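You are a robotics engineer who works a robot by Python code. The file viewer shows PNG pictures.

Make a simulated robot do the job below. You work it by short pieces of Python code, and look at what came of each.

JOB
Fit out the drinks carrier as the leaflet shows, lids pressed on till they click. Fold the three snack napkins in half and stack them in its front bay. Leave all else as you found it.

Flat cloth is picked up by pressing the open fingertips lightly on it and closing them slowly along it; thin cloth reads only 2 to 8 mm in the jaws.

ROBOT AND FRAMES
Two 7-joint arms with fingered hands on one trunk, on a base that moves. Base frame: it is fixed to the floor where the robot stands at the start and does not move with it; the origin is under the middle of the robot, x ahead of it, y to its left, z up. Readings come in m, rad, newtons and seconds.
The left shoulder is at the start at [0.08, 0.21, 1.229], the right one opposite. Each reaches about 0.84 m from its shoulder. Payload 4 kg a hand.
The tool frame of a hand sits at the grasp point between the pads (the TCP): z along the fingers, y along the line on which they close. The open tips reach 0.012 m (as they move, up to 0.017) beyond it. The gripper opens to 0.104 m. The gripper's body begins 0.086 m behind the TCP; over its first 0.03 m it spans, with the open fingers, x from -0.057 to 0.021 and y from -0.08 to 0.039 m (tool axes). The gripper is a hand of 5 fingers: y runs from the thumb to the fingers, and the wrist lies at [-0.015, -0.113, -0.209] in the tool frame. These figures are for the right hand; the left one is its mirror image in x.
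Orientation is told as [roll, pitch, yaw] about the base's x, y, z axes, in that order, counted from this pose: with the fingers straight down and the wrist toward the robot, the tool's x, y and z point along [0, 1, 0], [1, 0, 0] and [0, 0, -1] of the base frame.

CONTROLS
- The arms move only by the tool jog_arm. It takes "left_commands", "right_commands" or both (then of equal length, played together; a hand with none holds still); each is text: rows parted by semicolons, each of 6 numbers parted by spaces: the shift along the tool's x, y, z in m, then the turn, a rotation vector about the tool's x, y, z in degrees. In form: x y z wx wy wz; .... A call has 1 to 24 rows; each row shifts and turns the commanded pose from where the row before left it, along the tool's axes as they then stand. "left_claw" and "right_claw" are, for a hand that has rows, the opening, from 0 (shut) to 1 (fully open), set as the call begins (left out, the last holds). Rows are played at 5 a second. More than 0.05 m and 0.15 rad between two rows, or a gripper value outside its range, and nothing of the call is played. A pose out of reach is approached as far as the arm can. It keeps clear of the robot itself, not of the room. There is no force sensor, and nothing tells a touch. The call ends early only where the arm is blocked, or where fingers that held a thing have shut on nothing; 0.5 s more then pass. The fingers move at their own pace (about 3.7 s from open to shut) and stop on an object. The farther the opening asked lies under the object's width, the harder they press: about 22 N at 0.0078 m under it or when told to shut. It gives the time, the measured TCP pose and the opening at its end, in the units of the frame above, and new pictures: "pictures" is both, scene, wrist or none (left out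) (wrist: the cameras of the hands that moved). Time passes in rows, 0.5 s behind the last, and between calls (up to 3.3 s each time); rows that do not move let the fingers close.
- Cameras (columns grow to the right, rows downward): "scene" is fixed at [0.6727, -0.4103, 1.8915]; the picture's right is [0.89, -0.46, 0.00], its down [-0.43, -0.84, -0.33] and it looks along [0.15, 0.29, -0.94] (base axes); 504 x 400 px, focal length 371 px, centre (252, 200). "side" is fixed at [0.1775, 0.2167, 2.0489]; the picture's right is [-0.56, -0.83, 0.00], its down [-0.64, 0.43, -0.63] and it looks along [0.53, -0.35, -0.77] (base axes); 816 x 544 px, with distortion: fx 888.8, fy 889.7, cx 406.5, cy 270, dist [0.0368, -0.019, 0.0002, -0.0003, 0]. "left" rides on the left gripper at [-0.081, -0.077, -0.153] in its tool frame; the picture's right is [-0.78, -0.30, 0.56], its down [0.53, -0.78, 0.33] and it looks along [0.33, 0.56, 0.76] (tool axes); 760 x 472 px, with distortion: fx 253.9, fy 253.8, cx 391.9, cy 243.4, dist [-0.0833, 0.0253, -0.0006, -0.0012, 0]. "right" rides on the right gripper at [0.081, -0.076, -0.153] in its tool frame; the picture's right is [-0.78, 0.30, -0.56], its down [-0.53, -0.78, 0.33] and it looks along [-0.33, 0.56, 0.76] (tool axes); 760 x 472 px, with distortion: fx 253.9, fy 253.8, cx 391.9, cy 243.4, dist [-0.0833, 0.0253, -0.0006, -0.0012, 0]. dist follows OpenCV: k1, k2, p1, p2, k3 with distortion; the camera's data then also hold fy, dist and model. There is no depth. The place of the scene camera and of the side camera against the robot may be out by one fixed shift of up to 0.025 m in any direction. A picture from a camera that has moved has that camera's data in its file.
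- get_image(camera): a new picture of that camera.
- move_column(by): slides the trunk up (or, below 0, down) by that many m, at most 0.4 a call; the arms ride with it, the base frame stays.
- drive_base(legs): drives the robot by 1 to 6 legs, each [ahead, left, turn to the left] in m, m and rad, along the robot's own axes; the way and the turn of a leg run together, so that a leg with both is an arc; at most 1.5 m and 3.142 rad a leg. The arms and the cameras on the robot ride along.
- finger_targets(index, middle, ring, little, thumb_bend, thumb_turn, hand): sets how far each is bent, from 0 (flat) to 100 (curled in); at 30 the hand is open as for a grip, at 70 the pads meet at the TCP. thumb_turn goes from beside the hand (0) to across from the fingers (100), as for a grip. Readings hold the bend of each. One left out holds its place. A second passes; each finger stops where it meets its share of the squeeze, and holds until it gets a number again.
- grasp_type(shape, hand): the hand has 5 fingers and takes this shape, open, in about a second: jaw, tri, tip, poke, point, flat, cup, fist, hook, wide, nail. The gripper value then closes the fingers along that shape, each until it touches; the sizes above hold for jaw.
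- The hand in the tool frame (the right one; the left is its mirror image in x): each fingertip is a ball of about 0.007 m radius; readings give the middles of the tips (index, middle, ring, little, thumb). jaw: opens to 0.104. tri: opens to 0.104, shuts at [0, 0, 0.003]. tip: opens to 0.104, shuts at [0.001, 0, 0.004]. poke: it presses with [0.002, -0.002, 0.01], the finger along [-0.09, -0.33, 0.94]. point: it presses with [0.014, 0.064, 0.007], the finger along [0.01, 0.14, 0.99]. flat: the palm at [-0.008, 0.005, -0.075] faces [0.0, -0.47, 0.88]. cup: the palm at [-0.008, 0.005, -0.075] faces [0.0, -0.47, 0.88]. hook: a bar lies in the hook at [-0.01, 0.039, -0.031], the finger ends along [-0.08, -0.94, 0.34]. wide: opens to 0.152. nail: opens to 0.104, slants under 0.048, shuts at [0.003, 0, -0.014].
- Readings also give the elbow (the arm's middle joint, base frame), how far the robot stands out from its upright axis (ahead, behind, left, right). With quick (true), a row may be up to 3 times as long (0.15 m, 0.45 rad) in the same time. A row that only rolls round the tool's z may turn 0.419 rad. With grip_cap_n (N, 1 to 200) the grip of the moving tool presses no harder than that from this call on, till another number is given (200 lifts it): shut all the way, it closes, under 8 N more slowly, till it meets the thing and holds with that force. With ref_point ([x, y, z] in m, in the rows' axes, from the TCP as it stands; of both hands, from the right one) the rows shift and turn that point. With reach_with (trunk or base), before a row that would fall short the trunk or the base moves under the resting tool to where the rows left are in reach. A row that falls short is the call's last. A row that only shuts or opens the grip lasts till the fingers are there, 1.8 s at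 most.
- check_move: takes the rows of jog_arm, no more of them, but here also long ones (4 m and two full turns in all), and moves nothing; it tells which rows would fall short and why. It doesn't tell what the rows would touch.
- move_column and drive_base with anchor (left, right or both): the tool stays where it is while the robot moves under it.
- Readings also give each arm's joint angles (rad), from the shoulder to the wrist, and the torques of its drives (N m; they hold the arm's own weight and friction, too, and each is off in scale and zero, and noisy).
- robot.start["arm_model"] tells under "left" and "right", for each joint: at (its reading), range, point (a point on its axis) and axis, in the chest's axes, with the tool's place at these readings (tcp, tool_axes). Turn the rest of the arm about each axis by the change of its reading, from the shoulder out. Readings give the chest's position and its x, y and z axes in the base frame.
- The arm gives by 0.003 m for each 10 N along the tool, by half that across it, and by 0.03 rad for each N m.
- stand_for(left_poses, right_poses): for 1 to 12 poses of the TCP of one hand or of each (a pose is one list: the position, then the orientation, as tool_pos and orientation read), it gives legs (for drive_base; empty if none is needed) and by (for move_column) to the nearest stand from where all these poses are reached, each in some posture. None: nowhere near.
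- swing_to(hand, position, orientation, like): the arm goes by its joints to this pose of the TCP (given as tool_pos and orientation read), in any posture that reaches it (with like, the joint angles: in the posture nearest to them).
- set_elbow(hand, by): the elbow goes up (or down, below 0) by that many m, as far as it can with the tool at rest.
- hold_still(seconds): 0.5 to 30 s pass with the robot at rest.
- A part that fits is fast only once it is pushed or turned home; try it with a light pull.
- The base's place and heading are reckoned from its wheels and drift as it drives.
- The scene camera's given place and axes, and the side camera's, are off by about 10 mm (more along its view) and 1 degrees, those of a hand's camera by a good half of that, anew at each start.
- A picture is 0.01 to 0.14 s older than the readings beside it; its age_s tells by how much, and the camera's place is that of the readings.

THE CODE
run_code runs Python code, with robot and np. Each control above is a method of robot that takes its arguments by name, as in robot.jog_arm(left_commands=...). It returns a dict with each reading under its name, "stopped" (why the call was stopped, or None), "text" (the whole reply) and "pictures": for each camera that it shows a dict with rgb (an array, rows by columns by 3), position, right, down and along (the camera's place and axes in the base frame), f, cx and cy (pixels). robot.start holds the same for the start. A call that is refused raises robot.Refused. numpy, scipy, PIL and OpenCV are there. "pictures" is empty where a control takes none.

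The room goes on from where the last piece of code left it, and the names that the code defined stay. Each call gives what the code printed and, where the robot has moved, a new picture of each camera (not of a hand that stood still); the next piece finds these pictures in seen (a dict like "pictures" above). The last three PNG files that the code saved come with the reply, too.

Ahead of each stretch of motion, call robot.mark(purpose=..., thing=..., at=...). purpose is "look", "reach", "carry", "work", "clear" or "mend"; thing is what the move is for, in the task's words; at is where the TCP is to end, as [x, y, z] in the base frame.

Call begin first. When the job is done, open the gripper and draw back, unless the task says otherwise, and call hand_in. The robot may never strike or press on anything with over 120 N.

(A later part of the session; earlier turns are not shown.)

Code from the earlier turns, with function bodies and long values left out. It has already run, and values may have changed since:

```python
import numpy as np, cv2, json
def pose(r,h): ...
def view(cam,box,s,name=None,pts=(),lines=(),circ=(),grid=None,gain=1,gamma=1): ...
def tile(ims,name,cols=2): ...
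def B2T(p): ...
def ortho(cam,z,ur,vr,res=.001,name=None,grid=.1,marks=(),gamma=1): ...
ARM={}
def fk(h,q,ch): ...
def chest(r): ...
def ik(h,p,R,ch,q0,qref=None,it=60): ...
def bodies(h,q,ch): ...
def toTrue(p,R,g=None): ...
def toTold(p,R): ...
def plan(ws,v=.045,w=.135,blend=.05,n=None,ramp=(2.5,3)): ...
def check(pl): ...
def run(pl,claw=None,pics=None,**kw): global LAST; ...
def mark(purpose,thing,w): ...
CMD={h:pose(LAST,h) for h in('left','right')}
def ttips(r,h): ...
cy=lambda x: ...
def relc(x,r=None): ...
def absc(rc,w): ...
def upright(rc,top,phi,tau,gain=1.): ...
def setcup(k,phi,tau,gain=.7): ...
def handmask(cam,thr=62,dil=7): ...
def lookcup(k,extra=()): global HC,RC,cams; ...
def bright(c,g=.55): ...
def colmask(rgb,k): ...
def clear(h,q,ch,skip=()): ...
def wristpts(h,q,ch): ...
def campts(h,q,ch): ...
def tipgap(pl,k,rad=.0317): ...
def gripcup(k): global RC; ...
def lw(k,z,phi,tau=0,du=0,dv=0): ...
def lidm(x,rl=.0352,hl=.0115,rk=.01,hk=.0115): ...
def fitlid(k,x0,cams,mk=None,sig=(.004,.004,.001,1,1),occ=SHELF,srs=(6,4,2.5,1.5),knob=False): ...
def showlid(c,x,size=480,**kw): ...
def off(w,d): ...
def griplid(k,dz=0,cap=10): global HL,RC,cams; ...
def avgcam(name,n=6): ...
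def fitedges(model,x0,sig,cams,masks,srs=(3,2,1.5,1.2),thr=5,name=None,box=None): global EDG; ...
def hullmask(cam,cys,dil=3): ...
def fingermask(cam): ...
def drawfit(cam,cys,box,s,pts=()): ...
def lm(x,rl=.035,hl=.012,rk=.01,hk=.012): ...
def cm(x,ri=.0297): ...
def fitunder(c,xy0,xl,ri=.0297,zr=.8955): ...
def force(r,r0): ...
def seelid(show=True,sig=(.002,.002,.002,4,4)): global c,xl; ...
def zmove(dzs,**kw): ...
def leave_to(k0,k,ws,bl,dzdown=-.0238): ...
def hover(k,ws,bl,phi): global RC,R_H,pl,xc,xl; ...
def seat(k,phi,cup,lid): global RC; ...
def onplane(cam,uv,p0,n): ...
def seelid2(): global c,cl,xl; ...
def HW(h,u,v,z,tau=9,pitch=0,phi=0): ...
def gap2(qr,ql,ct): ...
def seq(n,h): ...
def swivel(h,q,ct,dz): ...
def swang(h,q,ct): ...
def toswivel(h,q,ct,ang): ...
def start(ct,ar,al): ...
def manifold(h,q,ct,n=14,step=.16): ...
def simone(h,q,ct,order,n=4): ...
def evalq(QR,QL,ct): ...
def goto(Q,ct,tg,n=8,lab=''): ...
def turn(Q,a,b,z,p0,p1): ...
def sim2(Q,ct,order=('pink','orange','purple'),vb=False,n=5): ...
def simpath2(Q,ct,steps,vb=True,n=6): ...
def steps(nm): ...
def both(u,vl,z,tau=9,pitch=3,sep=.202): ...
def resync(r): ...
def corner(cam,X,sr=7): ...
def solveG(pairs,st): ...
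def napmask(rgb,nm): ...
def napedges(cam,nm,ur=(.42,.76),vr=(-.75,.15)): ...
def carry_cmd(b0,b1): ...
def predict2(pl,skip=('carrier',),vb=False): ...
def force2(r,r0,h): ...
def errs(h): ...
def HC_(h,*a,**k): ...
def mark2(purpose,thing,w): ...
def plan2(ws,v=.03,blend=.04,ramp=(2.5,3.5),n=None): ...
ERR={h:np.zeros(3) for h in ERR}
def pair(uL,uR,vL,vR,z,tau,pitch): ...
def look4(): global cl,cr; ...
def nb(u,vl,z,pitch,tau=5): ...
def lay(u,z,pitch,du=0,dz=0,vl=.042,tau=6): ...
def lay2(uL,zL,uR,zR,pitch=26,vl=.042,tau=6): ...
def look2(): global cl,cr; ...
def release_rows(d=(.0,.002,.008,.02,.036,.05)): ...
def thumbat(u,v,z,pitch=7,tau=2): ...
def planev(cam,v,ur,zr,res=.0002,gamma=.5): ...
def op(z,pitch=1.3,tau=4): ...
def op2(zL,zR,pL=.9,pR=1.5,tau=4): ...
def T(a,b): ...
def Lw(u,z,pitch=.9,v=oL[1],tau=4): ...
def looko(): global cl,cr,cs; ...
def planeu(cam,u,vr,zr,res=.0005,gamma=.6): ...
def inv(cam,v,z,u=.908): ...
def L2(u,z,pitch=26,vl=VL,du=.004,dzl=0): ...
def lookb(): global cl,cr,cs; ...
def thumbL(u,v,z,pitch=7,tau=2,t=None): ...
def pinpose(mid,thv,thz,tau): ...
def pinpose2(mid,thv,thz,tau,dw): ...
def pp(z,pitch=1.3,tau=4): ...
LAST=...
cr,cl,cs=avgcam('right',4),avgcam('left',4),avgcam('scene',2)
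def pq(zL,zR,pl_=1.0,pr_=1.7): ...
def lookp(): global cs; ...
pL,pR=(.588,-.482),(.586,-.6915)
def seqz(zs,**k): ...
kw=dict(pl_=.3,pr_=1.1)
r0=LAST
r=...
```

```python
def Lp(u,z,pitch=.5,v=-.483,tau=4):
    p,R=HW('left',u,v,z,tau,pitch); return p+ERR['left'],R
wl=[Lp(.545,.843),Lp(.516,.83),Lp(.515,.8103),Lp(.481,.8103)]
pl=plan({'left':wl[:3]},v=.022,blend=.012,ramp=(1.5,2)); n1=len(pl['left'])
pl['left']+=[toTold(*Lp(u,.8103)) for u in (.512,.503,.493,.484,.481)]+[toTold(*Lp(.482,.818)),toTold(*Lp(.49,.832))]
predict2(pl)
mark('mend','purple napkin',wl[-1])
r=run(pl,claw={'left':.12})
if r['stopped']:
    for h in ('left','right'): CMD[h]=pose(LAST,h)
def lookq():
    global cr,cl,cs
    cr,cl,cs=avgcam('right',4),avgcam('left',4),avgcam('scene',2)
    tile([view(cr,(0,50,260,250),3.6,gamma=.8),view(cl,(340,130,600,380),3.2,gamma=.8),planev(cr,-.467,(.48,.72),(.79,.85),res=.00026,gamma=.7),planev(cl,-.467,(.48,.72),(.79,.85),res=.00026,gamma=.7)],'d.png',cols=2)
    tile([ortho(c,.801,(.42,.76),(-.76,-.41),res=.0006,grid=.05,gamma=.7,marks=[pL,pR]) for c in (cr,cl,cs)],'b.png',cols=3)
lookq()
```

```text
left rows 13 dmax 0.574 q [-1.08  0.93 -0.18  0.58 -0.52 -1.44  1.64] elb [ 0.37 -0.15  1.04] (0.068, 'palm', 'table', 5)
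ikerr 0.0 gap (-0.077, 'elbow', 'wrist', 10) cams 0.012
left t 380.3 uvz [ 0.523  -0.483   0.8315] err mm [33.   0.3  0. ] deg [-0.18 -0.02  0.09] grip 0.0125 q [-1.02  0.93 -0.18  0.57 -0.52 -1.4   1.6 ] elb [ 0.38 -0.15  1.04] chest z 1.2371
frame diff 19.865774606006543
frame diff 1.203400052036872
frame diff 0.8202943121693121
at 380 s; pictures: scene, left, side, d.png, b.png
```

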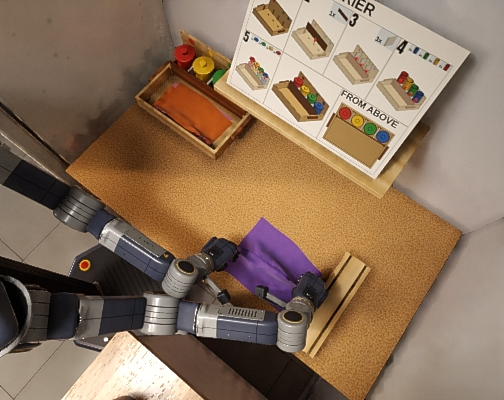

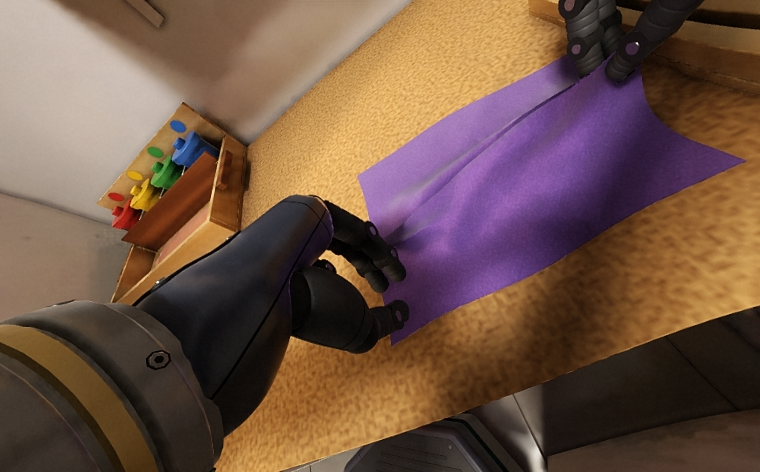

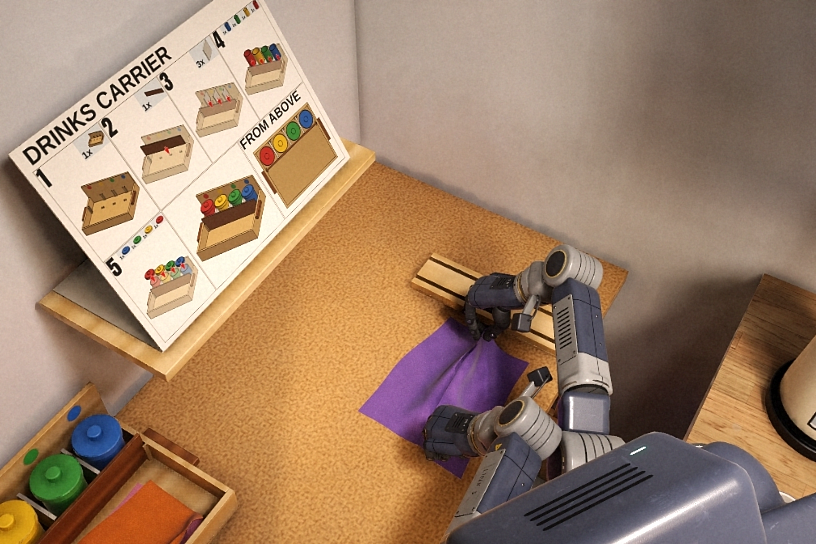

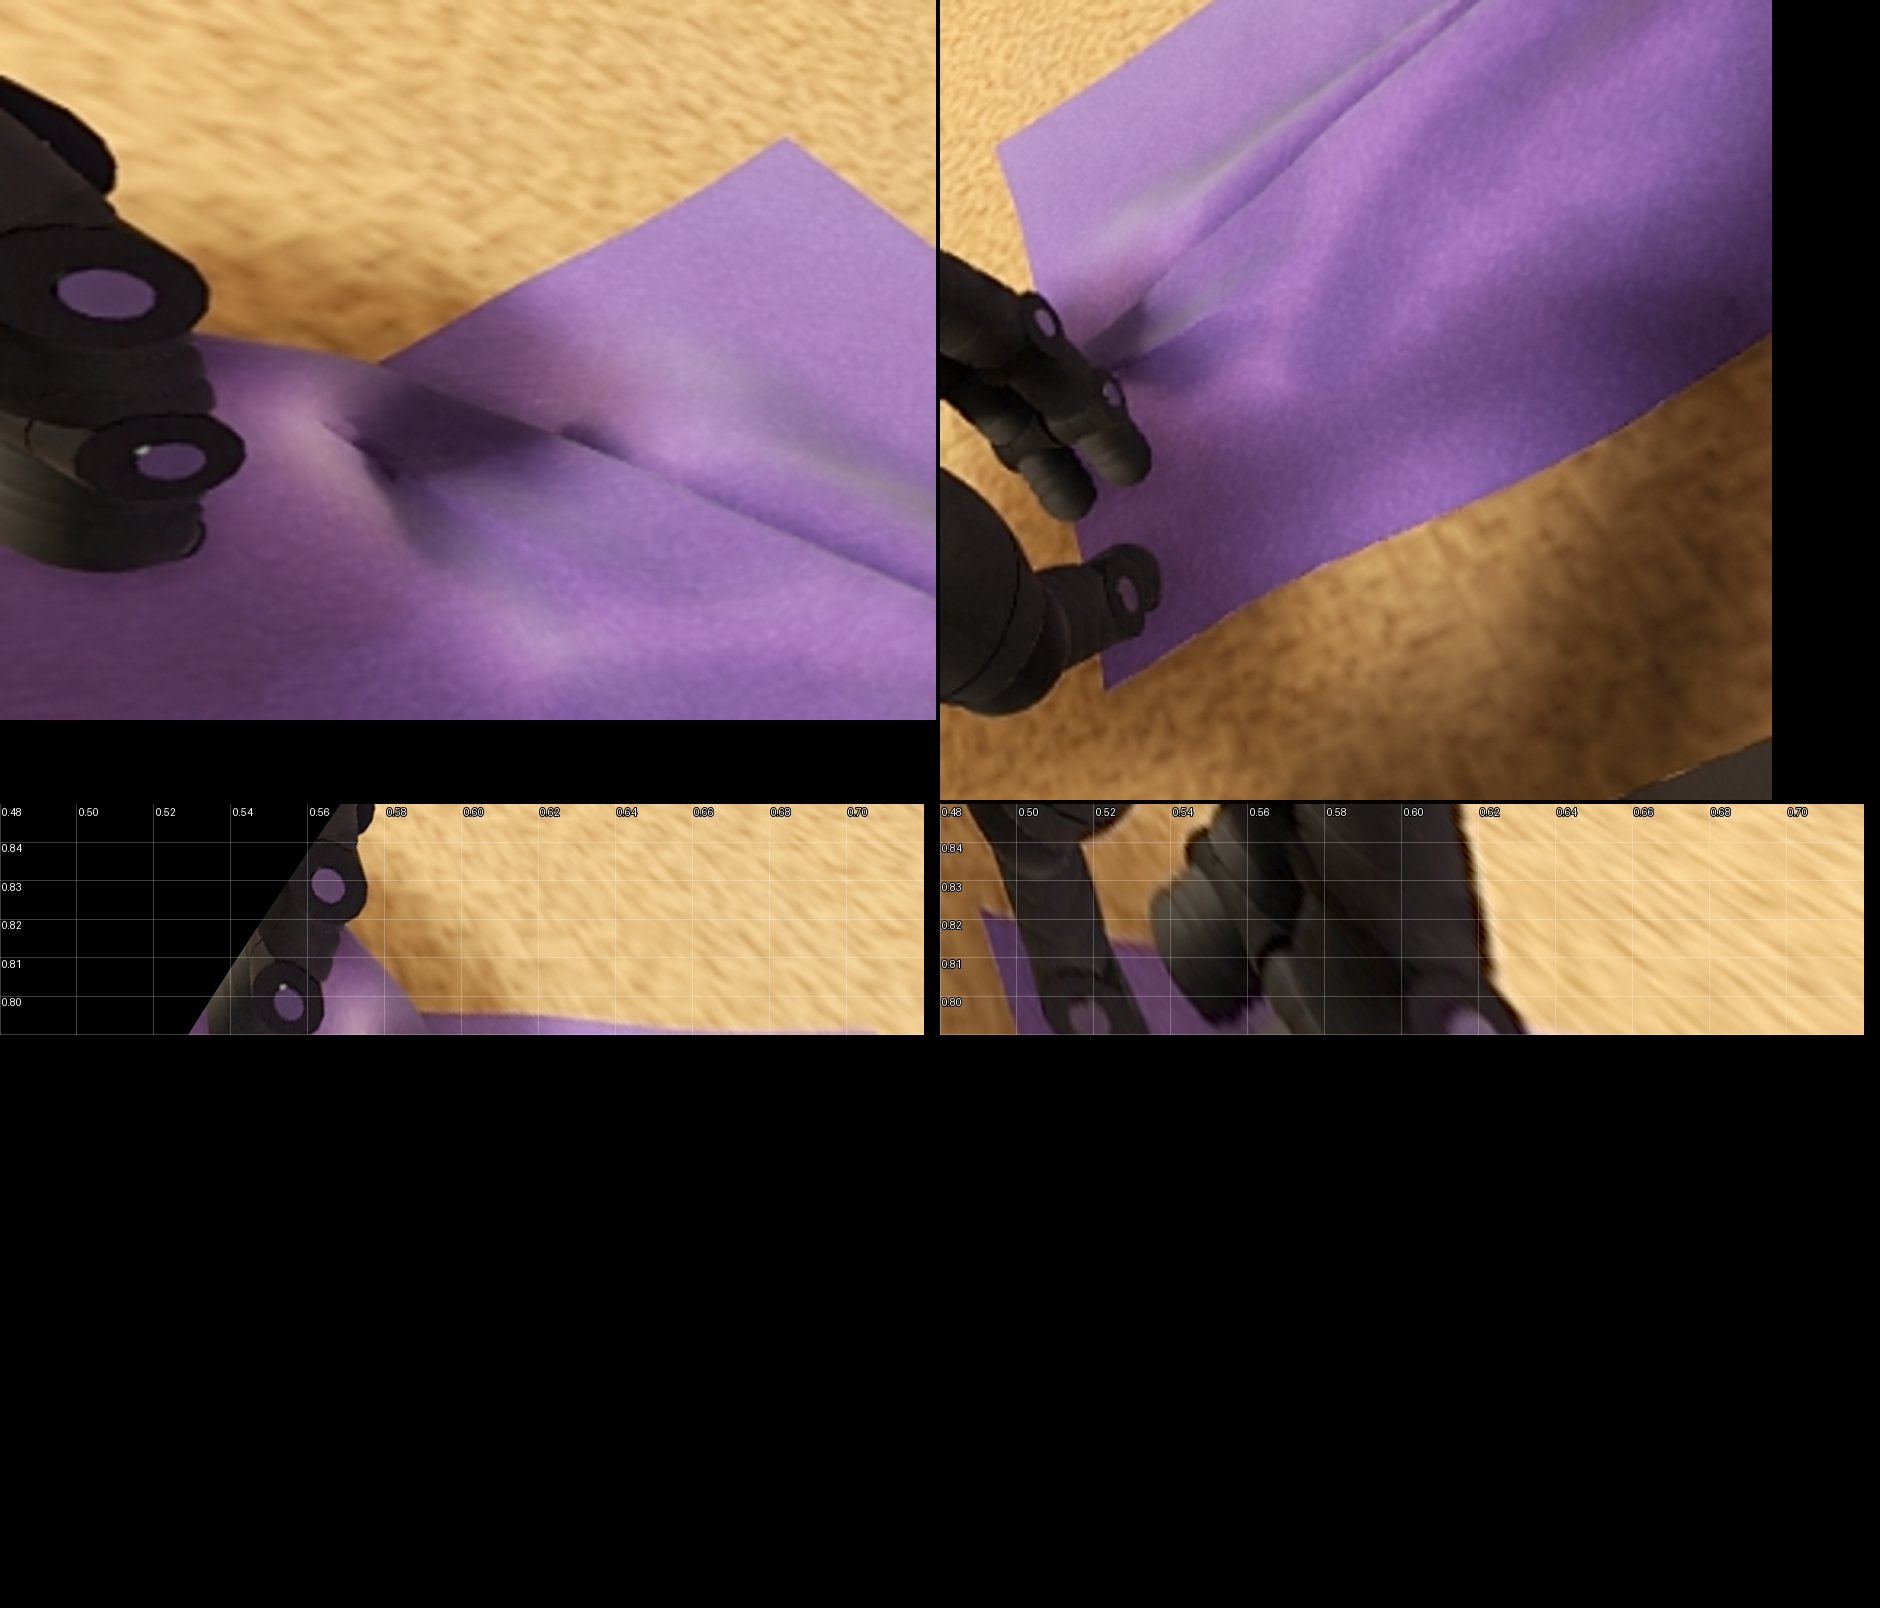

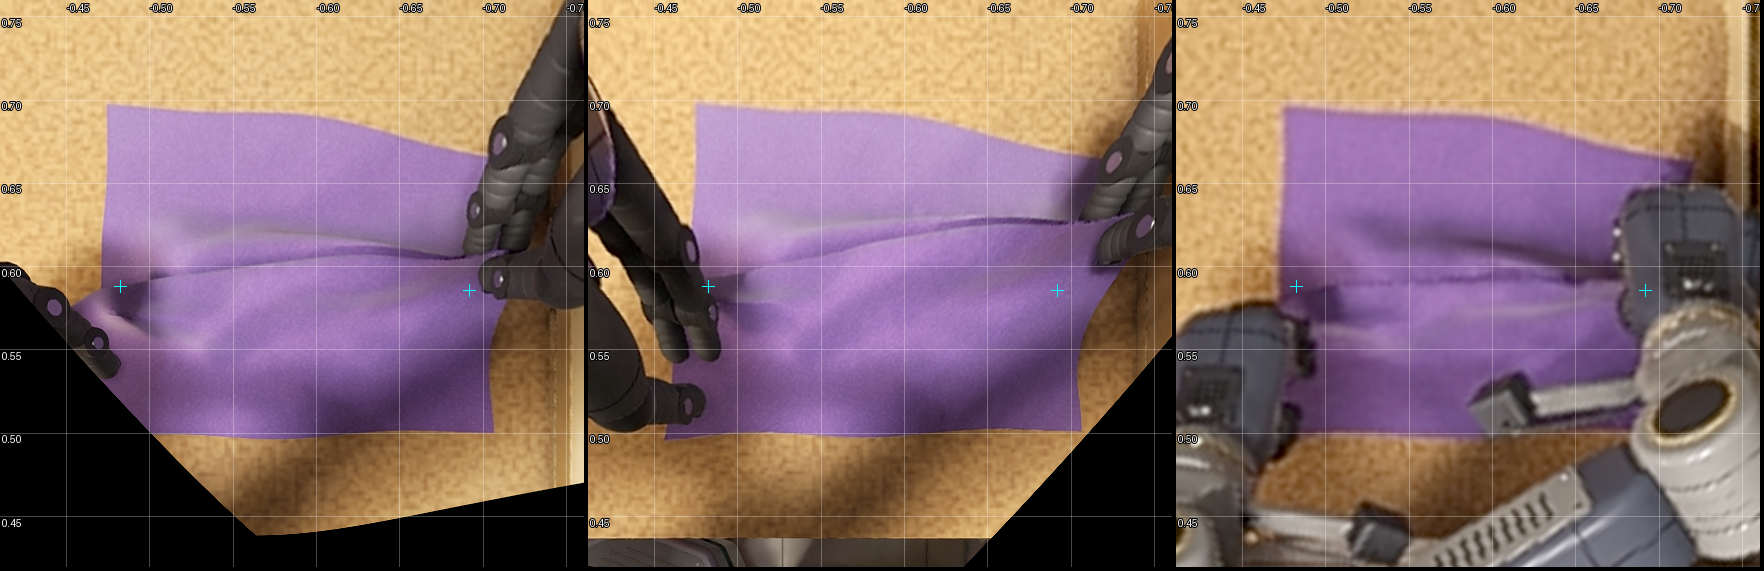

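```python
print(LAST['text'][:1200]); print(LAST['stopped'])
ct=toTrue(*chest(LAST)); Qn={h:np.array(LAST[h+'_joint angles']) for h in ARM}
print(gap2(Qn['right'],Qn['left'],ct))
for h in ARM: print(h,[np.round(B2T(p),3) for p in fk(h,Qn[h],ct)[2]])
```

```text
time_s: 380.3
left_tool_pos: [0.6749, -0.2173, 0.8315]
left_orientation: [-0.073, -0.009, 0.433]
left_grip_width: 0.0125
left_shape: tri
left_bend: [65.0, 65.0, 95.0, 96.0, 65.0, 100.0]
left_fingertips: [[-0.0078, 0.0126, 0.0039], [0.0092, 0.0139, 0.0049], [0.0248, -0.0072, -0.0547], [0.0375, -0.008, -0.0613], [0.0005, -0.014, 0.0024]]
left_joint angles: [-1.019, 0.93, -0.176, 0.574, -0.517, -1.401, 1.595]
left_joint torques: [-0.79, 16.12, -1.13, 6.6, -0.73, 0.16, -0.19]
left_elbow: [0.409, 0.027, 1.042]
left hand out of reach, approached as far as the arm can: row 4 (row 4: the arm would meet the other arm; short by 0.004 m and 0.0 rad)
right_tool_pos: [0.8188, -0.3799, 0.8457]
right_orientation: [0.072, -0.019, 0.426]
right_grip_width: 0.0033
right_shape: tri
right_bend: [70.0, 71.0, 100.0, 100.0, 67.0, 100.0]
right_fingertips: [[0.009, 0.0065, 0.0042], [-0.0076, 0.0057, 0.0038], [-0.0252, -0.0056, -0.0662], [-0.0376, -0.0063, -0.07], [0.0012, -0.0099, 0.0017]]
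right_joint angles: [0.471, 0.766, 0.251, 0.909, 0.435, -1.37, -1.051]
right_joint torques: [-0.45, 14.32, -0.31, 5.73, 0.61, 0.37, 0.07]
right_elbow: [0.48, -0.281, 1.008]
left joints allow a turn about the tool's z of: 
None
(-0.035, 'elbow', 'wrist')
left [array([0.338, 0.072, 1.308]), array([0.338, 0.072, 1.238]), array([0.351, 0.002, 1.184]), array([ 0.382, -0.152,  1.042]), array([ 0.388, -0.249,  1.055]), array([ 0.406, -0.451,  1.039]), array([ 0.448, -0.455,  0.984])]
right [array([ 0.186, -0.319,  1.307]), array([ 0.186, -0.319,  1.237]), array([ 0.227, -0.365,  1.172]), array([ 0.319, -0.46 ,  1.007]), array([ 0.363, -0.543,  1.035]), array([ 0.466, -0.718,  1.053]), array([ 0.51 , -0.714,  0.998])]
at 380 s; pictures: none, as the robot has not moved
```

```python
CMD['left']=pose(LAST,'left'); ERR['left']=np.zeros(3)
print([ (np.round(j['range'],2)) for j in robot.start['arm_model']['left']['joints']] if 'joints' in robot.start['arm_model']['left'] else robot.start['arm_model']['left'])
def mygap(pl):
    ct=toTrue(*chest(LAST)); Q={h:np.array(LAST[h+'_joint angles']) for h in ARM}; out=[]
    for i in range(len(pl['left'])):
        for h in pl: Q[h],e=ik(h,*toTrue(*pl[h][i]),ct,Q[h])
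        A=bodies('right',Q['right'],ct); B=bodies('left',Q['left'],ct)
        out.append(min((round(float(np.linalg.norm(x[1]-y[1])-x[2]-y[2]),3),x[0],y[0]) for x in A for y in B))
    return min(out)
for tau,pit in ((4,-10),(12,-8),(15,-10),(18,-6)):
    pl={'left':[toTold(*Lp(u,.812,pit,-.485,tau)) for u in (.515,.5,.483)]}
    print(tau,pit,mygap(pl)); predict2(pl); check(pl)
```

```text
{'at': [-0.17785, 0.70564, -0.10542, 1.5968, -0.10001, -1.6736, 0.23789], 'range': [[-1.8675, 1.8675], [-1.15192, 2.16421], [-2.56563, 2.56563], [0.03491, 2.56563], [-2.86234, 2.86234], [-2.00713, 2.00713], [-3.00197, 3.00197]], 'point': [[0.0765, 0.2109, 0.0702], [0.0767, 0.2108, 0.0002], [0.1343, 0.2005, -0.0682], [0.2543, 0.181, -0.2406], [0.3091, 0.161, -0.1618], [0.4535, 0.1133, -0.0258], [0.4958, 0.1133, -0.0815]], 'axis': [[-0.0027, 0.0007, 1.0], [-0.1768, -0.9842, 0.0002], [-0.6403, 0.1152, 0.7594], [-0.2545, -0.9647, -0.0683], [-0.7078, 0.2339, -0.6666], [-0.1874, -0.972, -0.1421], [-0.6049, 0.0002, 0.7963]], 'slides': [False, False, False, False, False, False, False], 'tcp': [0.5677, 0.0982, -0.2346], 'tool_axes': [[-0.0003, 1.0, -0.0005], [1.0, 0.0003, 0.0039], [0.0039, -0.0005, -1.0]]}
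4 -10 (-0.035, 'elbow', 'wrist')
left rows 3 dmax 0.573 q [-1.04  0.94 -0.1   0.53 -0.39 -1.37  1.55] elb [ 0.38 -0.16  1.05] (0.073, 'palm', 'table', 0)
ikerr 0.0 gap (-0.035, 'elbow', 'wrist', 2) cams 0.028
every row is in reach
left fingertips at the last pose, as now bent (base frame): [[0.655, -0.239, 0.806], [0.648, -0.222, 0.805], [0.63, -0.208, 0.865], [0.625, -0.197, 0.872], [0.627, -0.241, 0.811]]
12 -8 (-0.039, 'elbow', 'wrist')
left rows 3 dmax 0.547 q [-1.03  0.8  -0.12  0.76 -0.42 -1.33  1.6 ] elb [ 0.37 -0.12  1.01] (0.069, 'palm', 'table', 0)
ikerr 0.0 gap (-0.039, 'elbow', 'wrist', 2) cams 0.054
every row is in reach
left fingertips at the last pose, as now bent (base frame): [[0.655, -0.239, 0.808], [0.649, -0.223, 0.804], [0.626, -0.202, 0.861], [0.62, -0.19, 0.865], [0.627, -0.242, 0.811]]
15 -10 (-0.027, 'elbow', 'wrist')
left rows 3 dmax 0.538 q [-1.01  0.75 -0.1   0.83 -0.39 -1.29  1.59] elb [ 0.38 -0.11  1.  ] (0.067, 'palm', 'table', 0)
ikerr 0.0 gap (-0.027, 'elbow', 'wrist', 2) cams 0.06
every row is in reach
left fingertips at the last pose, as now bent (base frame): [[0.655, -0.24, 0.808], [0.649, -0.224, 0.803], [0.626, -0.199, 0.859], [0.621, -0.187, 0.863], [0.627, -0.241, 0.811]]
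18 -6 (-0.032, 'elbow', 'wrist')
left rows 3 dmax 0.531 q [-1.02  0.71 -0.14  0.87 -0.45 -1.27  1.67] elb [ 0.37 -0.1   1.  ] (0.064, 'palm', 'table', 0)
ikerr 0.0 gap (-0.032, 'elbow', 'wrist', 2) cams 0.074
every row is in reach
left fingertips at the last pose, as now bent (base frame): [[0.656, -0.24, 0.809], [0.649, -0.224, 0.804], [0.622, -0.199, 0.857], [0.616, -0.186, 0.86], [0.627, -0.242, 0.81]]
at 380 s; pictures: scene, side
```

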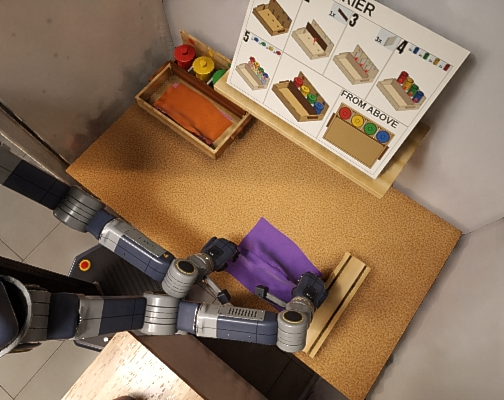

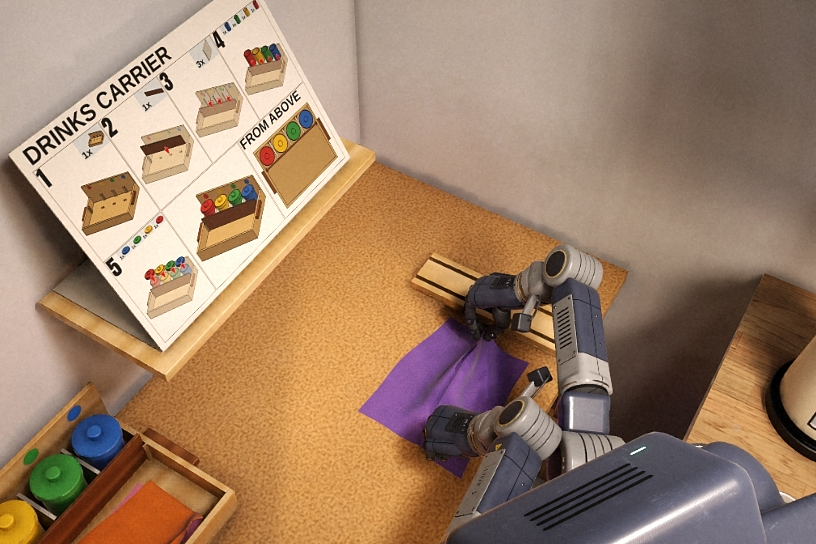

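```python
tm=np.array(LAST['left_fingertips'][1])
def midat(u,z,pitch=-14,tau=5,v=-.476):
    p,R=HW('left',u,v,z,tau,pitch); return p-R@tm+ERR['left'],R
pl=plan({'left':[midat(.53,.818),midat(.528,.8066)]},v=.012,w=.08,blend=.006,ramp=(1.2,1.5))
pl['left']+=[toTold(*midat(u,.8066)) for u in (.525,.516,.506,.497,.493)]+[toTold(*midat(.494,.814)),toTold(*midat(.503,.83,-12))]
g=mygap(pl); print(g); predict2(pl); check(pl)
if g[0]>-.032:
    mark('mend','purple napkin',midat(.493,.8066))
    r=run(pl)
    if r['stopped'] or 'out of reach' in r['text']: print('SHORT',r['text'][:900]); CMD['left']=pose(LAST,'left')
    lookq()
```

```text
(-0.027, 'elbow', 'wrist')
left rows 12 dmax 0.569 q [-1.01  0.93 -0.08  0.64 -0.36 -1.44  1.48] elb [ 0.38 -0.15  1.04] (0.077, 'palm', 'table', 4)
ikerr 0.0 gap (-0.027, 'elbow', 'wrist', 0) cams 0.022
every row is in reach
left fingertips at the last pose, as now bent (base frame): [[0.661, -0.235, 0.832], [0.655, -0.219, 0.831], [0.638, -0.203, 0.891], [0.633, -0.191, 0.897], [0.633, -0.238, 0.838]]
left t 383.2 uvz [ 0.4908 -0.4842  0.8376] err mm [ 0.4  0.3 -0.9] deg [-0.1   0.02 -0.22] grip 0.0132 q [-1.01  0.92 -0.08  0.67 -0.36 -1.44  1.48] elb [ 0.38 -0.15  1.04] chest z 1.2371
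frame diff 12.278822851620577
frame diff 3.514882545346417
frame diff 0.8193419312169312
at 383 s; pictures: scene, left, side, d.png, b.png
```

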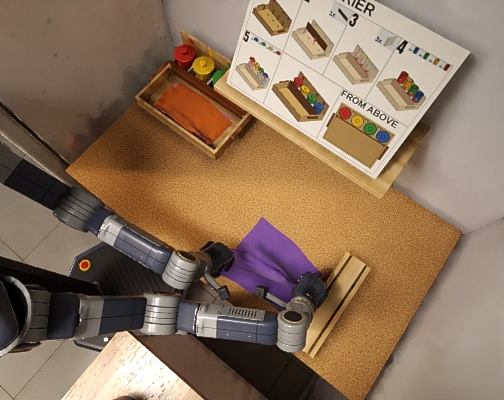

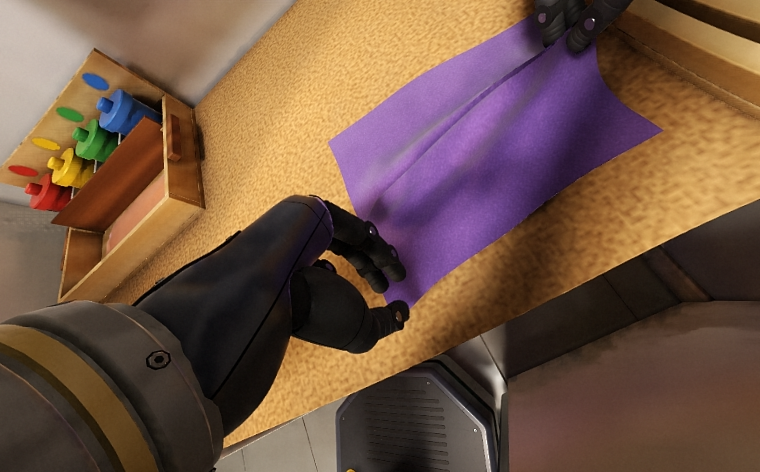

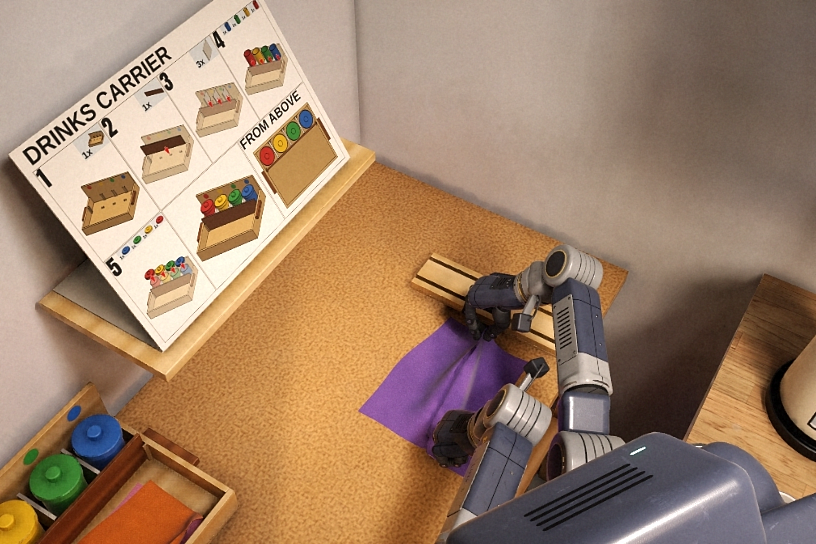

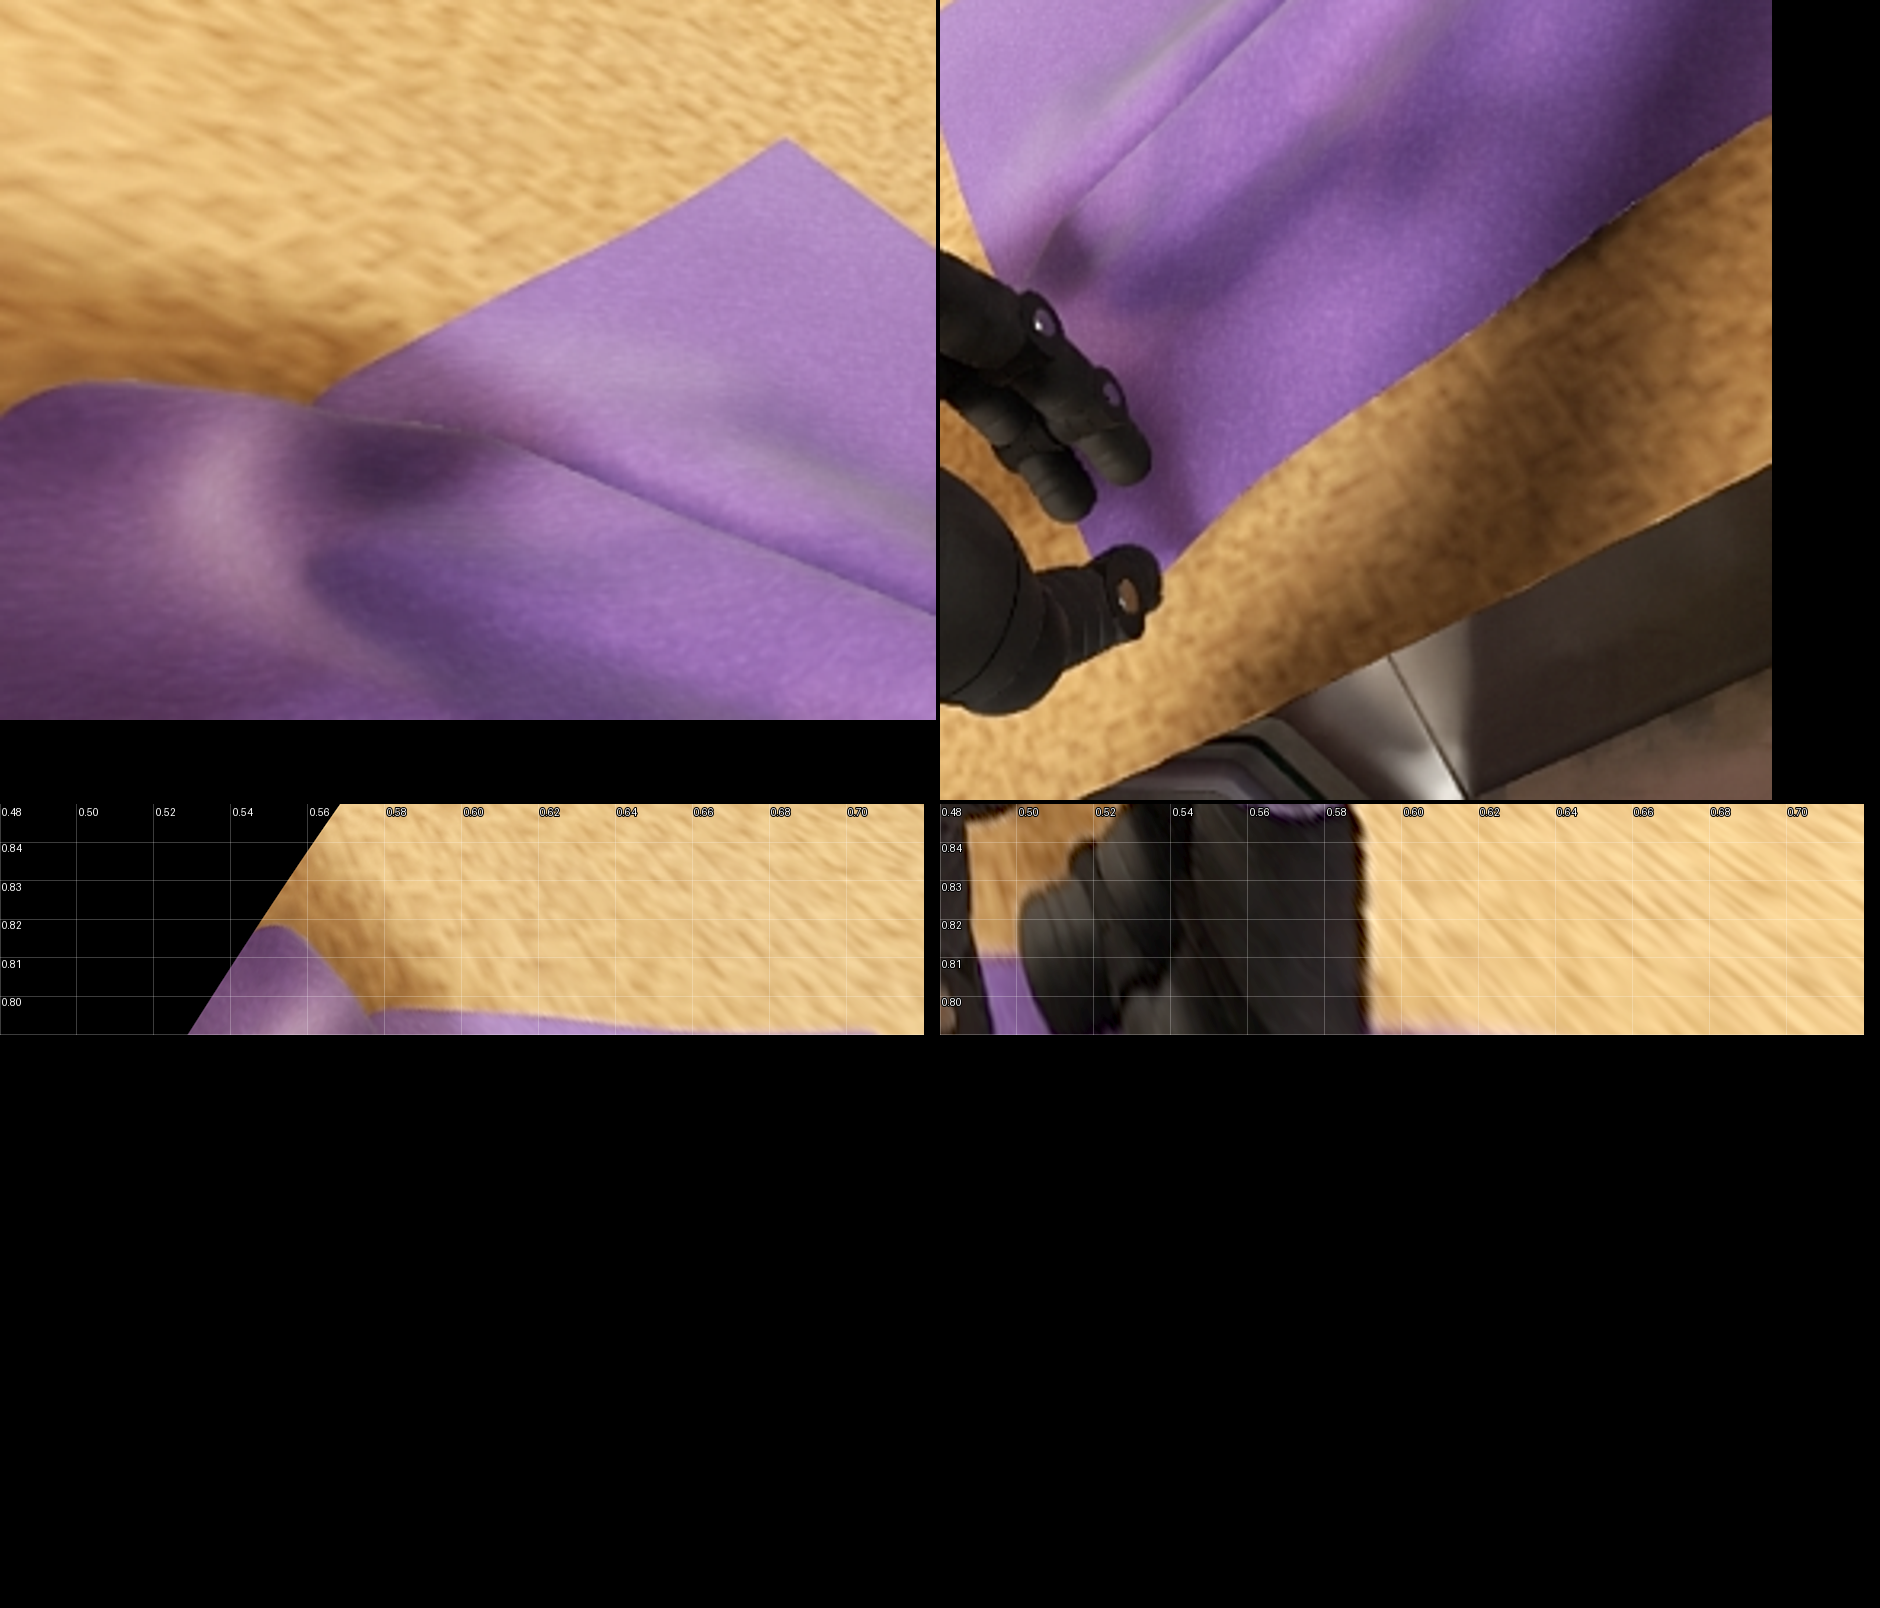

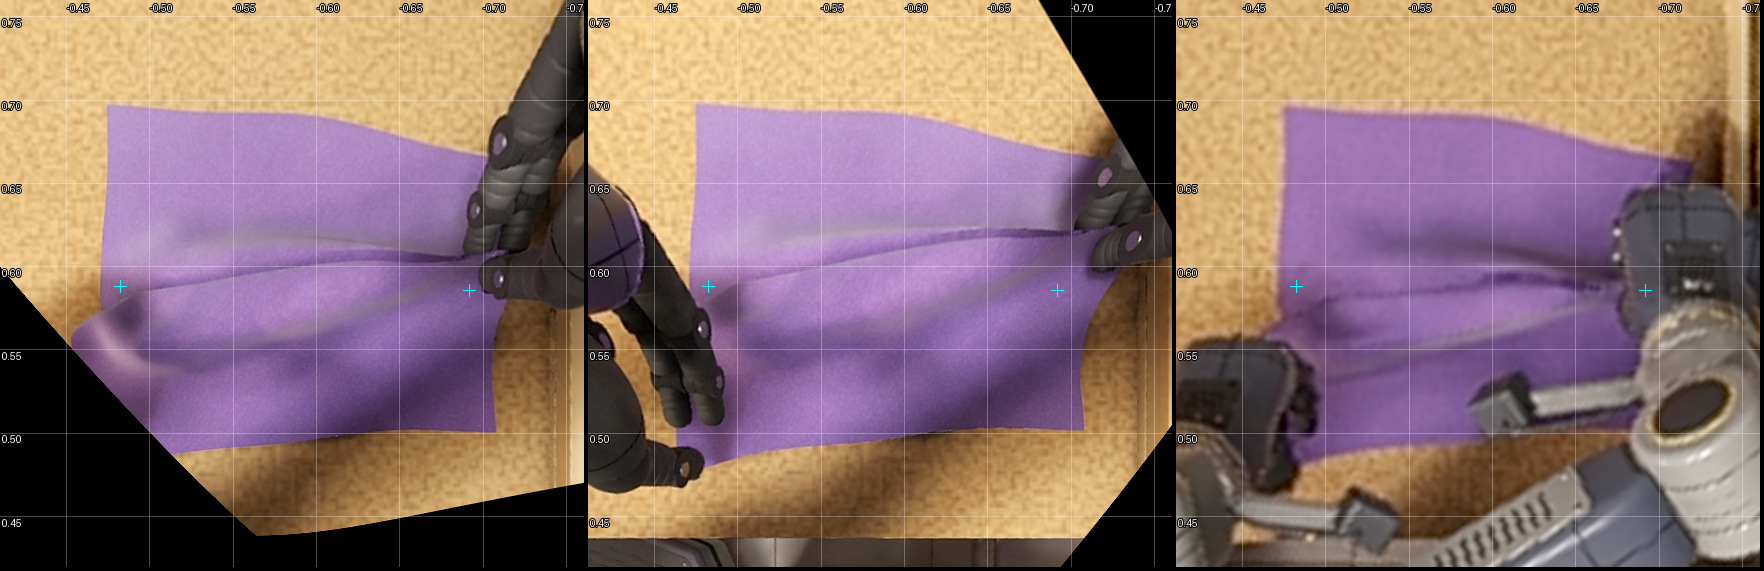

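```python
ERR['left']=errs('left')
wl=[Lp(.525,.847,-5),Lp(.556,.842,.3),Lp(.562,.829,.3),Lp(.574,.822,.3),Lp(.583,.8145,.3),Lp(.5855,.8096,.3)]
pl=plan({'left':wl},v=.011,w=.08,blend=.006,ramp=(1.2,2)); g=mygap(pl); print(g); predict2(pl)
mark('mend','purple napkin',wl[-1]); r0=LAST
if g[0]>-.032:
    r=run(pl,claw={'left':.32})
    if r['stopped'] or 'out of reach' in r['text']: print('SHORT',r['text'][:900]); CMD['left']=pose(LAST,'left')
    print([np.round(B2T(x),4) for x in ttips(LAST,'left')])
    lookq()
```

```text
(-0.008, 'elbow', 'wrist')
left rows 12 dmax 0.586 q [-0.92  1.03 -0.17  0.32 -0.52 -1.2   1.58] elb [ 0.41 -0.16  1.07] (0.069, 'palm', 'table', 11)
ikerr 0.0 gap (-0.008, 'elbow', 'wrist', 0) cams 0.022
left t 385.9 uvz [ 0.5854 -0.4844  0.8124] err mm [ 0.2 -1.   1.9] deg [-0.13  0.01 -0.29] grip 0.0343 q [-0.92  1.02 -0.18  0.36 -0.52 -1.22  1.57] elb [ 0.41 -0.16  1.06] chest z 1.2372
[array([ 0.6087, -0.4939,  0.809 ]), array([ 0.6091, -0.4755,  0.8097]), array([ 0.578 , -0.4557,  0.8651]), array([ 0.5773, -0.4425,  0.8708]), array([ 0.5604, -0.4832,  0.8088])]
frame diff 8.69900293636634
frame diff 1.439075044603033
frame diff 0.8234970238095238
at 386 s; pictures: scene, left, side, d.png, b.png
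```

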